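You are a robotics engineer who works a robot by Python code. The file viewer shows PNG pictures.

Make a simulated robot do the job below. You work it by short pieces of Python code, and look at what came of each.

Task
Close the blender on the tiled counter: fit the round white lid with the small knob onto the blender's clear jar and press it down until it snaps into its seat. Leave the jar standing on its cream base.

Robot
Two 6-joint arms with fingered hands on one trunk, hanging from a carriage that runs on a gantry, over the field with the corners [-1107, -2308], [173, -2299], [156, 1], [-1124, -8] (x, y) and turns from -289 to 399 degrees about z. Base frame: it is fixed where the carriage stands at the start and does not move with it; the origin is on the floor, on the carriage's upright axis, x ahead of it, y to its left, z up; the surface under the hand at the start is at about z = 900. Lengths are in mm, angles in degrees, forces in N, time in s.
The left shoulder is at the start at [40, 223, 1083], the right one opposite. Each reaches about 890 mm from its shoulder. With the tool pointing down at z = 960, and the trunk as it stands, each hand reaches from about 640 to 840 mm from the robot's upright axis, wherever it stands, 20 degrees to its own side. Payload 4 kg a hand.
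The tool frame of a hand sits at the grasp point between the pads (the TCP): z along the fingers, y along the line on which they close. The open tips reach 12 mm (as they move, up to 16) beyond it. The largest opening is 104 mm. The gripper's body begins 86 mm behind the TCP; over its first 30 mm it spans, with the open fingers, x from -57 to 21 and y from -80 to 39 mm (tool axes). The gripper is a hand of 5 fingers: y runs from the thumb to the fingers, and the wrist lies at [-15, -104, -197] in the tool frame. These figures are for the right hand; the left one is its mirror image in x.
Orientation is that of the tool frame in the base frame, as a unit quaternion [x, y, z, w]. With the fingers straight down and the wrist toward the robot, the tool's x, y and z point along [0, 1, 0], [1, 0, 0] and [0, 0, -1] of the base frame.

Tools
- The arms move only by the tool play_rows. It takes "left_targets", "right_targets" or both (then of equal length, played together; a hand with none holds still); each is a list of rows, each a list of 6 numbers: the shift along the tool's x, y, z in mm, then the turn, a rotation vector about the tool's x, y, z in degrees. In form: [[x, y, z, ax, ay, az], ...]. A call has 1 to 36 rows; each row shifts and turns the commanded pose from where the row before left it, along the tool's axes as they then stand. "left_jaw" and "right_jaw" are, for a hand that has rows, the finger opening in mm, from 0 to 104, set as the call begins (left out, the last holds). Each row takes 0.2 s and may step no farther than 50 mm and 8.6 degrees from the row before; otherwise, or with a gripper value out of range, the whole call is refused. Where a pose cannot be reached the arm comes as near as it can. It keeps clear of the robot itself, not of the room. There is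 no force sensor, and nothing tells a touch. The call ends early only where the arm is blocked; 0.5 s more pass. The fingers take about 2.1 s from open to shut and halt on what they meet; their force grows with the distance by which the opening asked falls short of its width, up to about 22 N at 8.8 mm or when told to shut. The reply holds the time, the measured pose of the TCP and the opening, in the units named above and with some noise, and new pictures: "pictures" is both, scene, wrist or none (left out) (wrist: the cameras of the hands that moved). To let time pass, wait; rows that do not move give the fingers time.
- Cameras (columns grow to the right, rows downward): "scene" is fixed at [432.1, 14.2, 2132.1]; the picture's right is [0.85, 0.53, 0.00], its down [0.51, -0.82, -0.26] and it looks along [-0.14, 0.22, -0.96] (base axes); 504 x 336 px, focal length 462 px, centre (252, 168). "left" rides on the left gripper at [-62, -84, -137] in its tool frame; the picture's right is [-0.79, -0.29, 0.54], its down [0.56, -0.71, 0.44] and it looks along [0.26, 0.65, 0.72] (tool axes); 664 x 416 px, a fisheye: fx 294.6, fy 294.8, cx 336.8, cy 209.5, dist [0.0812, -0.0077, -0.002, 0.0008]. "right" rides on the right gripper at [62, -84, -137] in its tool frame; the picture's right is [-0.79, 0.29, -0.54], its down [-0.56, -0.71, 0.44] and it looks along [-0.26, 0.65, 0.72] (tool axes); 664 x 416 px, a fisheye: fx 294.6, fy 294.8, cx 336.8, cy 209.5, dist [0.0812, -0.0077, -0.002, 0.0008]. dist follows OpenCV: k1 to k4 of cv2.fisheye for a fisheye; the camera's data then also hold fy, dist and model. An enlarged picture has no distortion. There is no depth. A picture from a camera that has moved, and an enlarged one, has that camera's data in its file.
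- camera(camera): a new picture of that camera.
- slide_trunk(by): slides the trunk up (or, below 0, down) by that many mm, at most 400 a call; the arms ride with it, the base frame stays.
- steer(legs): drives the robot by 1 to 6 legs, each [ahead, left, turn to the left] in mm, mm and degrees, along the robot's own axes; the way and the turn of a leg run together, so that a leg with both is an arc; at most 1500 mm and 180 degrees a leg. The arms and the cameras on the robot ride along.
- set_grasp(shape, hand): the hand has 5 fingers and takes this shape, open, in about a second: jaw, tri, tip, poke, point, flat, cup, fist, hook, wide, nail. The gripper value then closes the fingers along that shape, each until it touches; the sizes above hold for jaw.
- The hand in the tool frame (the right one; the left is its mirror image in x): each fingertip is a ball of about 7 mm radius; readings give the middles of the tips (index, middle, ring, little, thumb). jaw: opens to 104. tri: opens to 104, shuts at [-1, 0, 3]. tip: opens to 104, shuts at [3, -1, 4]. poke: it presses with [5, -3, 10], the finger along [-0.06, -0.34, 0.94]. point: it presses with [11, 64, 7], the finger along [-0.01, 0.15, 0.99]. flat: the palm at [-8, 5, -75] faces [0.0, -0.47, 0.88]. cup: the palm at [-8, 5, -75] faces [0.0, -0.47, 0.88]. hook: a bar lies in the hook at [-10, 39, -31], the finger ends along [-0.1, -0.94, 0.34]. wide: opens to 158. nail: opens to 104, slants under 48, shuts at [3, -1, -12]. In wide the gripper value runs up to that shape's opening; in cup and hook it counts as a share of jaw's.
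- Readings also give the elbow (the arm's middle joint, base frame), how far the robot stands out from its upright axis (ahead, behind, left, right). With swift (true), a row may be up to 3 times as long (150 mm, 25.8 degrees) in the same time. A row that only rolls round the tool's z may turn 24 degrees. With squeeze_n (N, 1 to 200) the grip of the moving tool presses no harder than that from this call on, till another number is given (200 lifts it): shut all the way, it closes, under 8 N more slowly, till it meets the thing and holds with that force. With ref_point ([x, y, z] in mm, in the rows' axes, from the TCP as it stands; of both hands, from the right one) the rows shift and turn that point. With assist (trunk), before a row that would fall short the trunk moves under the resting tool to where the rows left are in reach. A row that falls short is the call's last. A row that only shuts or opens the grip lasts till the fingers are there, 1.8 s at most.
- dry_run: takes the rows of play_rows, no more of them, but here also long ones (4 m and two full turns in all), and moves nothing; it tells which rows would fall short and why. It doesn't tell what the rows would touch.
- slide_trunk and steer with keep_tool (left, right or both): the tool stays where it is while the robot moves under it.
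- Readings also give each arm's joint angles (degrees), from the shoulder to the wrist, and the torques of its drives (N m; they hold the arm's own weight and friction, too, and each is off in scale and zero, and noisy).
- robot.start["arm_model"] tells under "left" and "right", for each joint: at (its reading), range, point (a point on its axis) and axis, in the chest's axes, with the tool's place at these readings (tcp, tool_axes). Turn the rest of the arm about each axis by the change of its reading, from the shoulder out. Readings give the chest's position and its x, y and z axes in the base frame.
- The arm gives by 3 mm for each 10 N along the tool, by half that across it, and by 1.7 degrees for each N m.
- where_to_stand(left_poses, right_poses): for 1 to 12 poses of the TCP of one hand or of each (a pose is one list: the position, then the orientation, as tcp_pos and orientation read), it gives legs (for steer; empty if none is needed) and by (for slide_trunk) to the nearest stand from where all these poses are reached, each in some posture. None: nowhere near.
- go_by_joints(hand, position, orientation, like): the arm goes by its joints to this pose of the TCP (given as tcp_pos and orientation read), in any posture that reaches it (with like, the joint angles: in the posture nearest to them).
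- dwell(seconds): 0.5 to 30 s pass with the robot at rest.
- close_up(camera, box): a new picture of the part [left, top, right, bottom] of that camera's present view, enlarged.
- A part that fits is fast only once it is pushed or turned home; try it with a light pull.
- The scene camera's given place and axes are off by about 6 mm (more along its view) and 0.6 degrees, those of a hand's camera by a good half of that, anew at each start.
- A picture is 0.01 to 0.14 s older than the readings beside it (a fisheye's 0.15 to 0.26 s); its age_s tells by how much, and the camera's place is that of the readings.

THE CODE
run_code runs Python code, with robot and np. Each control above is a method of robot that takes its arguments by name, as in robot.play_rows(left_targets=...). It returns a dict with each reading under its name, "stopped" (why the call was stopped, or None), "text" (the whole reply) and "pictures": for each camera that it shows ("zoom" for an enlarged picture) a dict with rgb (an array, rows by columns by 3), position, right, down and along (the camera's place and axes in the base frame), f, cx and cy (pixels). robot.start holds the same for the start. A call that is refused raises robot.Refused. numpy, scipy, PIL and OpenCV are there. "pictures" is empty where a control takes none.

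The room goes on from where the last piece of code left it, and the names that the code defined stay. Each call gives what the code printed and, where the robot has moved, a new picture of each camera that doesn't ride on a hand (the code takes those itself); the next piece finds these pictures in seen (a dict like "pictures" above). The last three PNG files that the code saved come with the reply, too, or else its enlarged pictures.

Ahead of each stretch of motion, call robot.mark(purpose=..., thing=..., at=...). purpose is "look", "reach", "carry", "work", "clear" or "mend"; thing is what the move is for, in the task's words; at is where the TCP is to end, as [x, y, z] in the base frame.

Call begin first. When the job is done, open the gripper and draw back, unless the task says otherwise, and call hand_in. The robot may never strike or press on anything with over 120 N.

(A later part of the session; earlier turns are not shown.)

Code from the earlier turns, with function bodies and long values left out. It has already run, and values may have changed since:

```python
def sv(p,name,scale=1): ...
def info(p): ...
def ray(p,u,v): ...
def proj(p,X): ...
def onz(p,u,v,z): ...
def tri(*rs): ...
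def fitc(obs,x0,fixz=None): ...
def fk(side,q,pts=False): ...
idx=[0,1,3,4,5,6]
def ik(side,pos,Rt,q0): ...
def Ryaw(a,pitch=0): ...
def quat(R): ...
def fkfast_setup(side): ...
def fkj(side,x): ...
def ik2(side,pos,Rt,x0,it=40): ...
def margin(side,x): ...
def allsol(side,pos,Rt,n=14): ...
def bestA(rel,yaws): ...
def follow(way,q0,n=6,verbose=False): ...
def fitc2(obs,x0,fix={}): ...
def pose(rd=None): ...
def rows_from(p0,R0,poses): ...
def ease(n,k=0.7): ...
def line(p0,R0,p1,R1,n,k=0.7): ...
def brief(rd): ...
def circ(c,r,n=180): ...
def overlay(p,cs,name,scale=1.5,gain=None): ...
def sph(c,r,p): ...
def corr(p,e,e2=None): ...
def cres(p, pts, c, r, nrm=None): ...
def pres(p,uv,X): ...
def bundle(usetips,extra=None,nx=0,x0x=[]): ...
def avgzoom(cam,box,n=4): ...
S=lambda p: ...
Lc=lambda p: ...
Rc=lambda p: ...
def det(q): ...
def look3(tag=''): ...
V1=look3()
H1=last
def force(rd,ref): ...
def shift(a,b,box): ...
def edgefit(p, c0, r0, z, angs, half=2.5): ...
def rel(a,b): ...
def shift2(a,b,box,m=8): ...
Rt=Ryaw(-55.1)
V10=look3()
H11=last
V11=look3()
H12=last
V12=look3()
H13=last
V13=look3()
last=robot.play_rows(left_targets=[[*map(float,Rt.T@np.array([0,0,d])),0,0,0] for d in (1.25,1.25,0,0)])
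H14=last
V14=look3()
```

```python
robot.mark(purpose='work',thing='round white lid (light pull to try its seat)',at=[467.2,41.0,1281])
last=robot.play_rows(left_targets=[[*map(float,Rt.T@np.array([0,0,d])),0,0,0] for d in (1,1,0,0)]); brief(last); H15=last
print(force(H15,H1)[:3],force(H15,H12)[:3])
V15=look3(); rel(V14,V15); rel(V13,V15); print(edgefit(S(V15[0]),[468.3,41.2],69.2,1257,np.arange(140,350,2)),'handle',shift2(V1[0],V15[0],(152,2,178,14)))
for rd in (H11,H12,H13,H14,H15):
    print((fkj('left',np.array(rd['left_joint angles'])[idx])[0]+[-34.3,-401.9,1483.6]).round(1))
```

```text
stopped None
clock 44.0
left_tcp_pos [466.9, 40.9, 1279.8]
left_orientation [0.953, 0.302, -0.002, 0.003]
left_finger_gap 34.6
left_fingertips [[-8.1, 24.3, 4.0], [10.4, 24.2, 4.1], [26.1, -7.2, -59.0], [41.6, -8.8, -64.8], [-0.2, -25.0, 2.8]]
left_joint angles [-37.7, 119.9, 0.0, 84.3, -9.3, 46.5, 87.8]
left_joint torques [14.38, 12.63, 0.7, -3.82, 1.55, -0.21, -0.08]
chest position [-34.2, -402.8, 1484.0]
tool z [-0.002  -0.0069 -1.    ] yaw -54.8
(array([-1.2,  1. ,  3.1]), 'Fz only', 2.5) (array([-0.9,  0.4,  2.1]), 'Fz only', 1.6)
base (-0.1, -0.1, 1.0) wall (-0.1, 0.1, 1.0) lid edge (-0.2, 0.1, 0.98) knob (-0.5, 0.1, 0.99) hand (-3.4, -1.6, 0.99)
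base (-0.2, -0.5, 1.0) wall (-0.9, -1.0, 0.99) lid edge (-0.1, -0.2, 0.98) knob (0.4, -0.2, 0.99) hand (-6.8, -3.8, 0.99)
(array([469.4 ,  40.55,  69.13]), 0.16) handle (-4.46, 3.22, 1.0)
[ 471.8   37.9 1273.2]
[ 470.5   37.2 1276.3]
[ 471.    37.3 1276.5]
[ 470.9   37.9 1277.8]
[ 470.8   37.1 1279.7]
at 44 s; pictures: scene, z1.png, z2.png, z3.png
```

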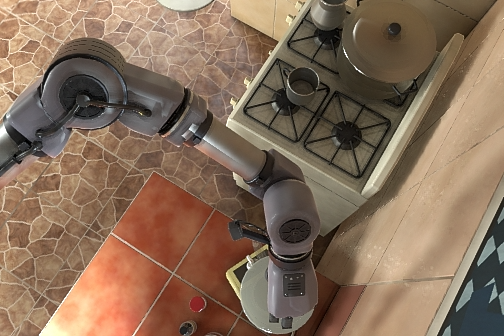

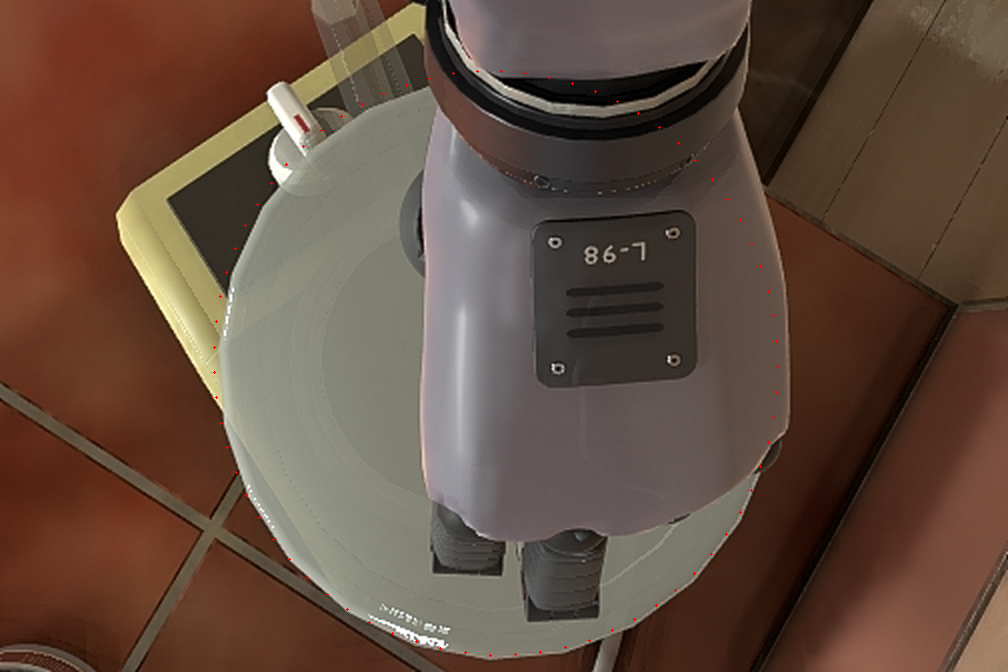

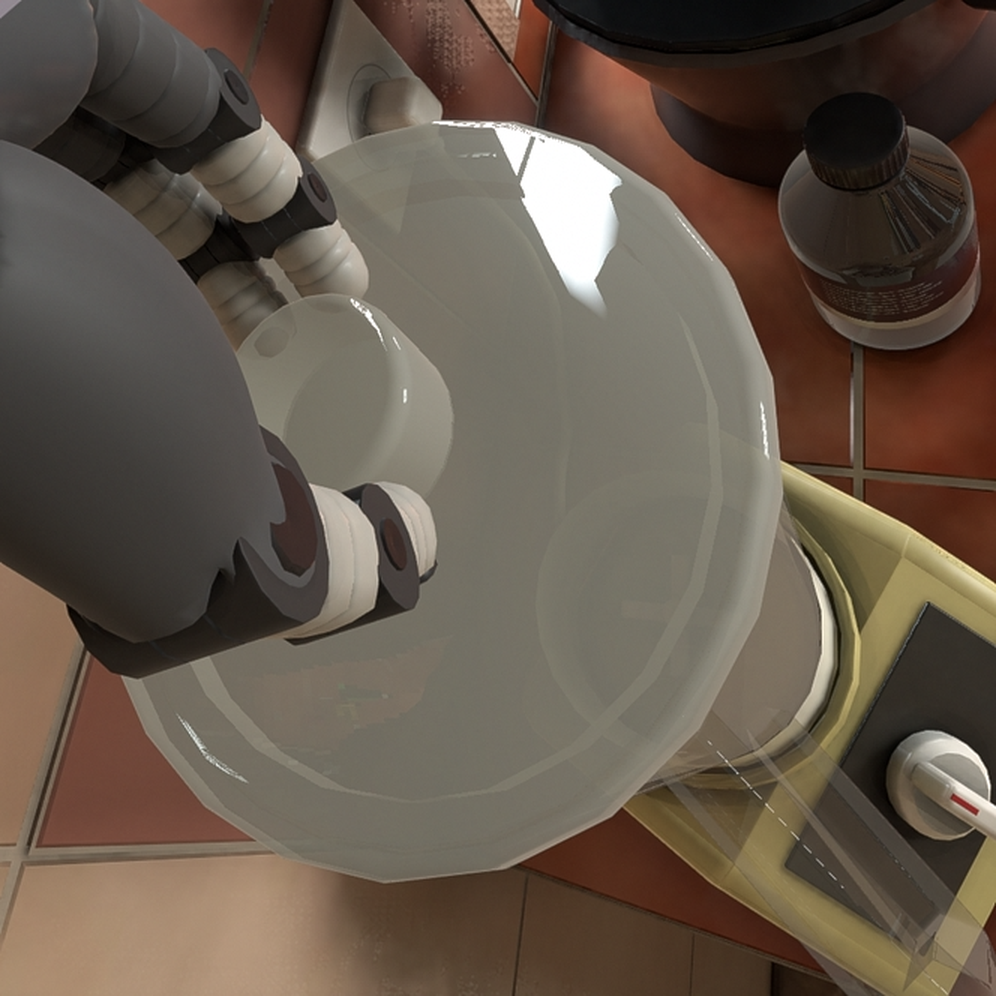

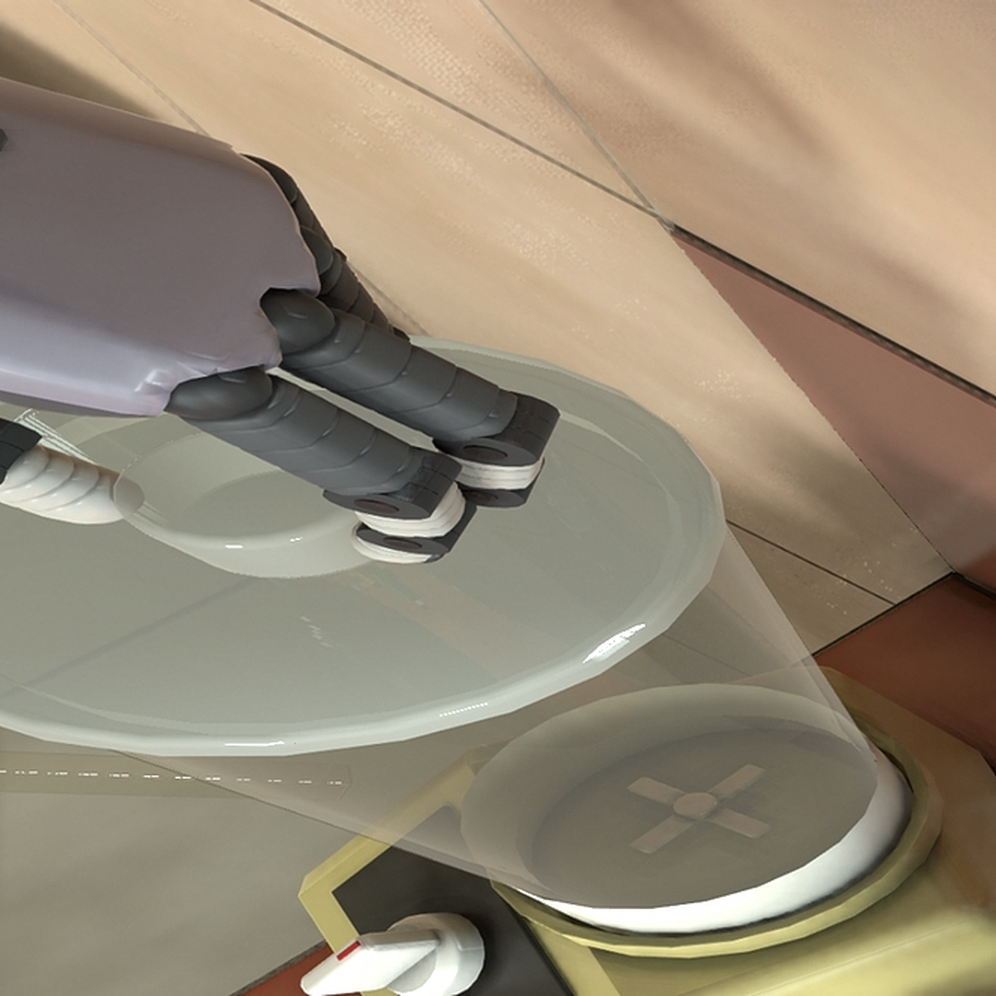

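```python
p0,R0_=pose()
goal=np.array([420,75,1400.])
n=9;poses=[(p0,R0_),(p0,R0_)]
for s in ease(n):
    h=max(0,(s-0.15)/0.85)**1.5
    poses.append((np.r_[p0[:2]+(goal[:2]-p0[:2])*h,p0[2]+(goal[2]-p0[2])*s],R0_))
rows=rows_from(p0,R0_,poses)
dr=robot.dry_run(left_targets=rows)['text'];print(dr)
if dr.startswith('every row'):
    robot.mark(purpose='clear',thing='round white lid',at=goal.tolist())
    last=robot.play_rows(left_targets=rows,left_jaw=90); brief(last)
    F1=avgzoom('scene',[216,244,342,336],3)
    F2=robot.close_up(camera='right',box=[0,130,40,250])['pictures']['zoom']
    F3=robot.camera(camera='left')['pictures']['left']
    sv(F1,'z1.png',2);sv(F2,'z2.png',1.5);sv(F3,'z3.png',1.5)
    print(edgefit(S(F1),[469,40.6],69.2,1257,np.arange(140,350,2)),'handle',shift2(V1[0],F1,(152,2,178,14)))
    print('base',shift(V15[2],F2,(300,880,500,985)),'lid edge',shift(V15[2],F2,(640,440,735,600)))
```

```text
every row is in reach
left fingertips at the last pose, as now bent (base frame): [[428.0, 50.0, 1398.0], [443.0, 60.0, 1398.0], [438.0, 95.0, 1461.0], [450.0, 106.0, 1467.0], [406.0, 95.0, 1399.0]]
stopped None
clock 48.1
left_tcp_pos [421.5, 74.7, 1402.1]
left_orientation [0.953, 0.302, -0.002, 0.003]
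left_finger_gap 89.9
left_fingertips [[-9.9, 52.3, 4.5], [10.7, 52.5, 3.7], [25.9, -6.4, -56.4], [42.5, -9.5, -61.9], [-0.1, -53.3, 3.1]]
left_joint angles [-13.5, 112.1, 0.0, 80.2, -29.7, 67.3, 104.9]
left_joint torques [10.2, 16.42, 0.68, -2.86, 1.54, -0.55, -0.06]
chest position [-34.0, -402.7, 1484.0]
tool z [-0.002  -0.0069 -1.    ] yaw -54.8
(array([469.47,  40.81,  69.23]), 0.17) handle (-4.88, 1.04, 0.87)
base (1.1, 1.5, 0.99) lid edge (0.9, 1.3, 0.98)
at 48 s; pictures: scene, z1.png, z2.png, z3.png
```

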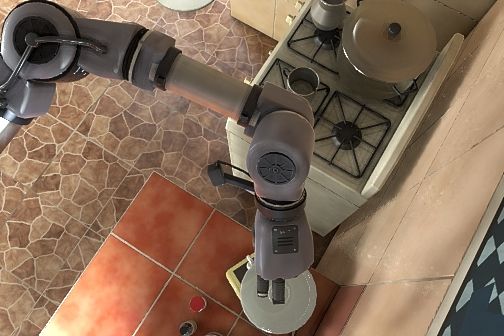

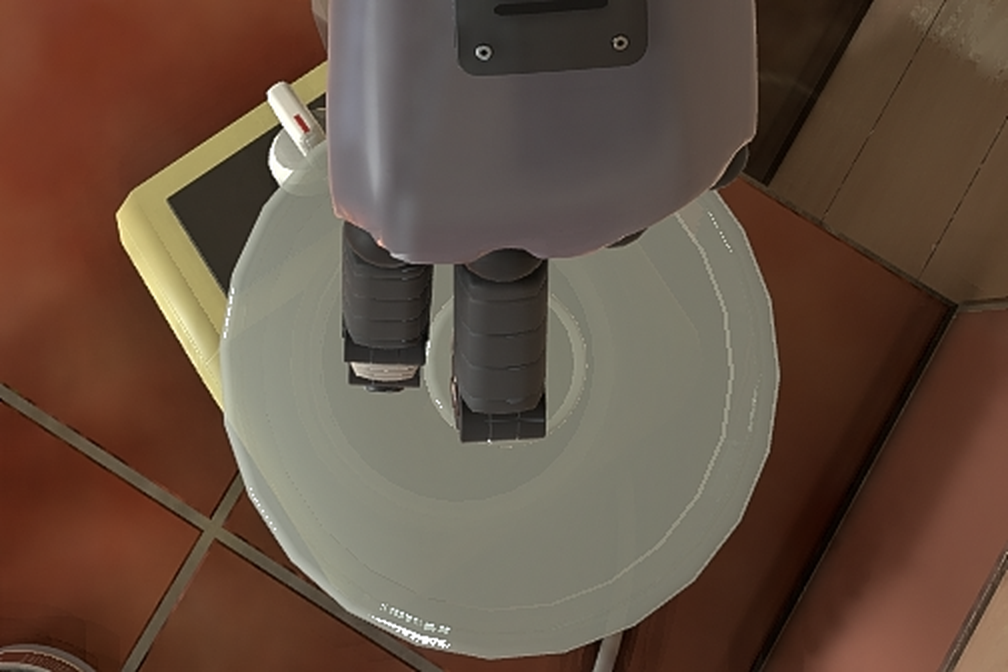

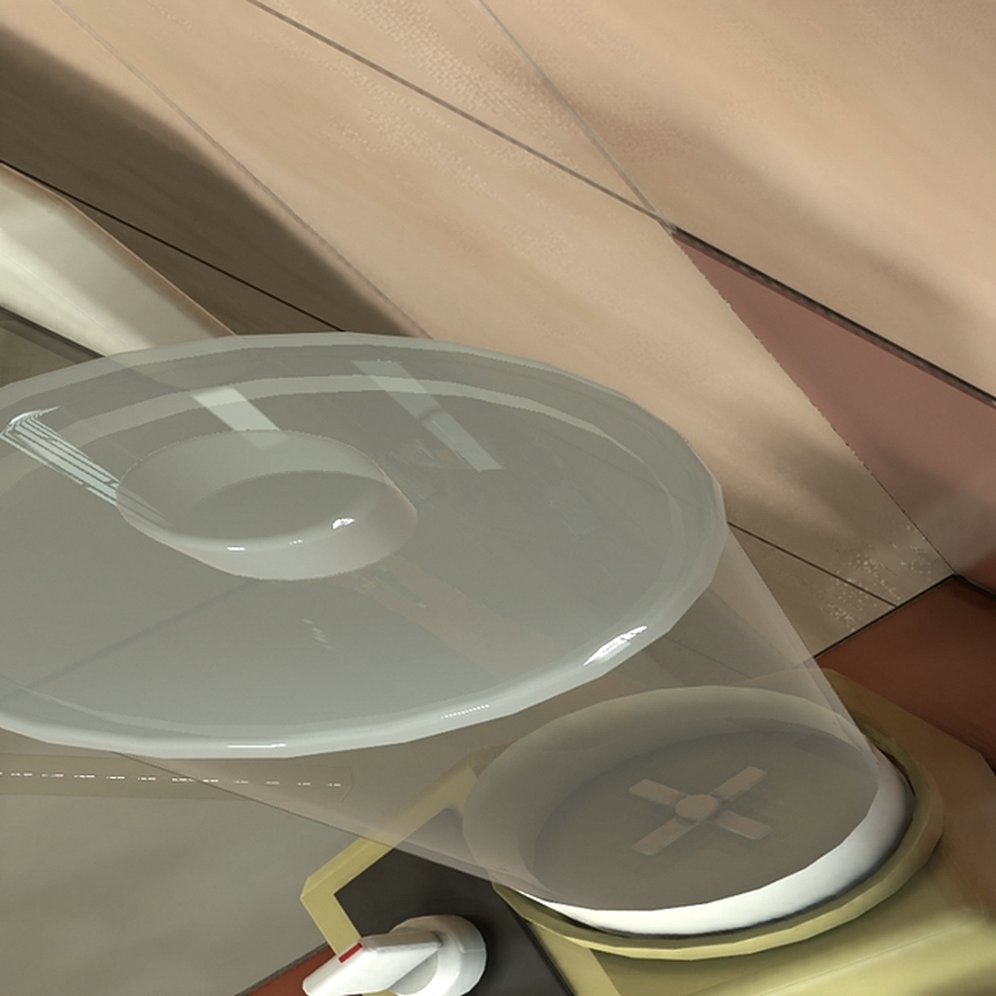

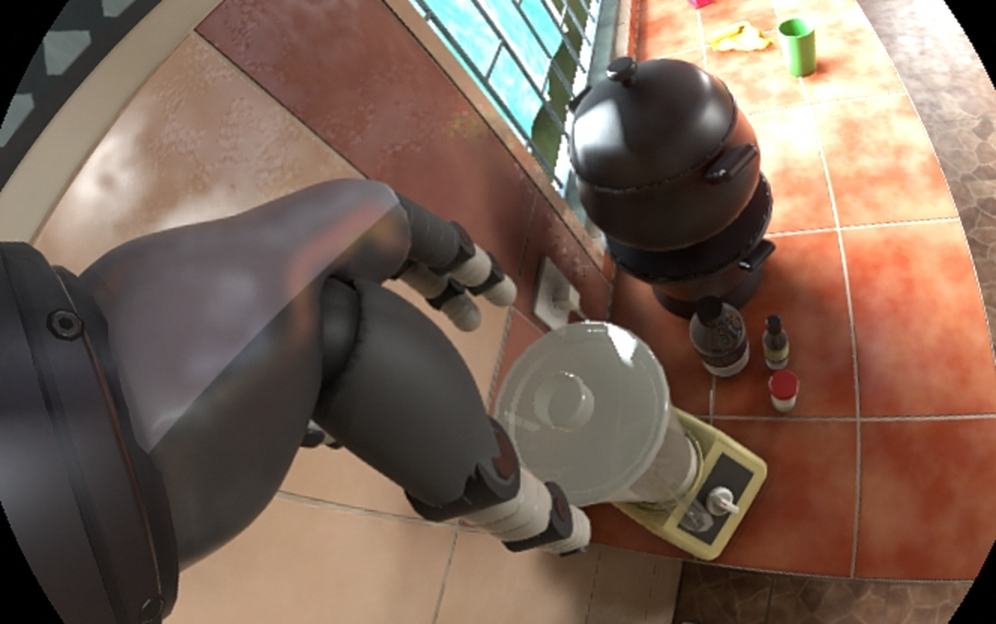

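Request:
hand_in()

```text
Handed in.
```

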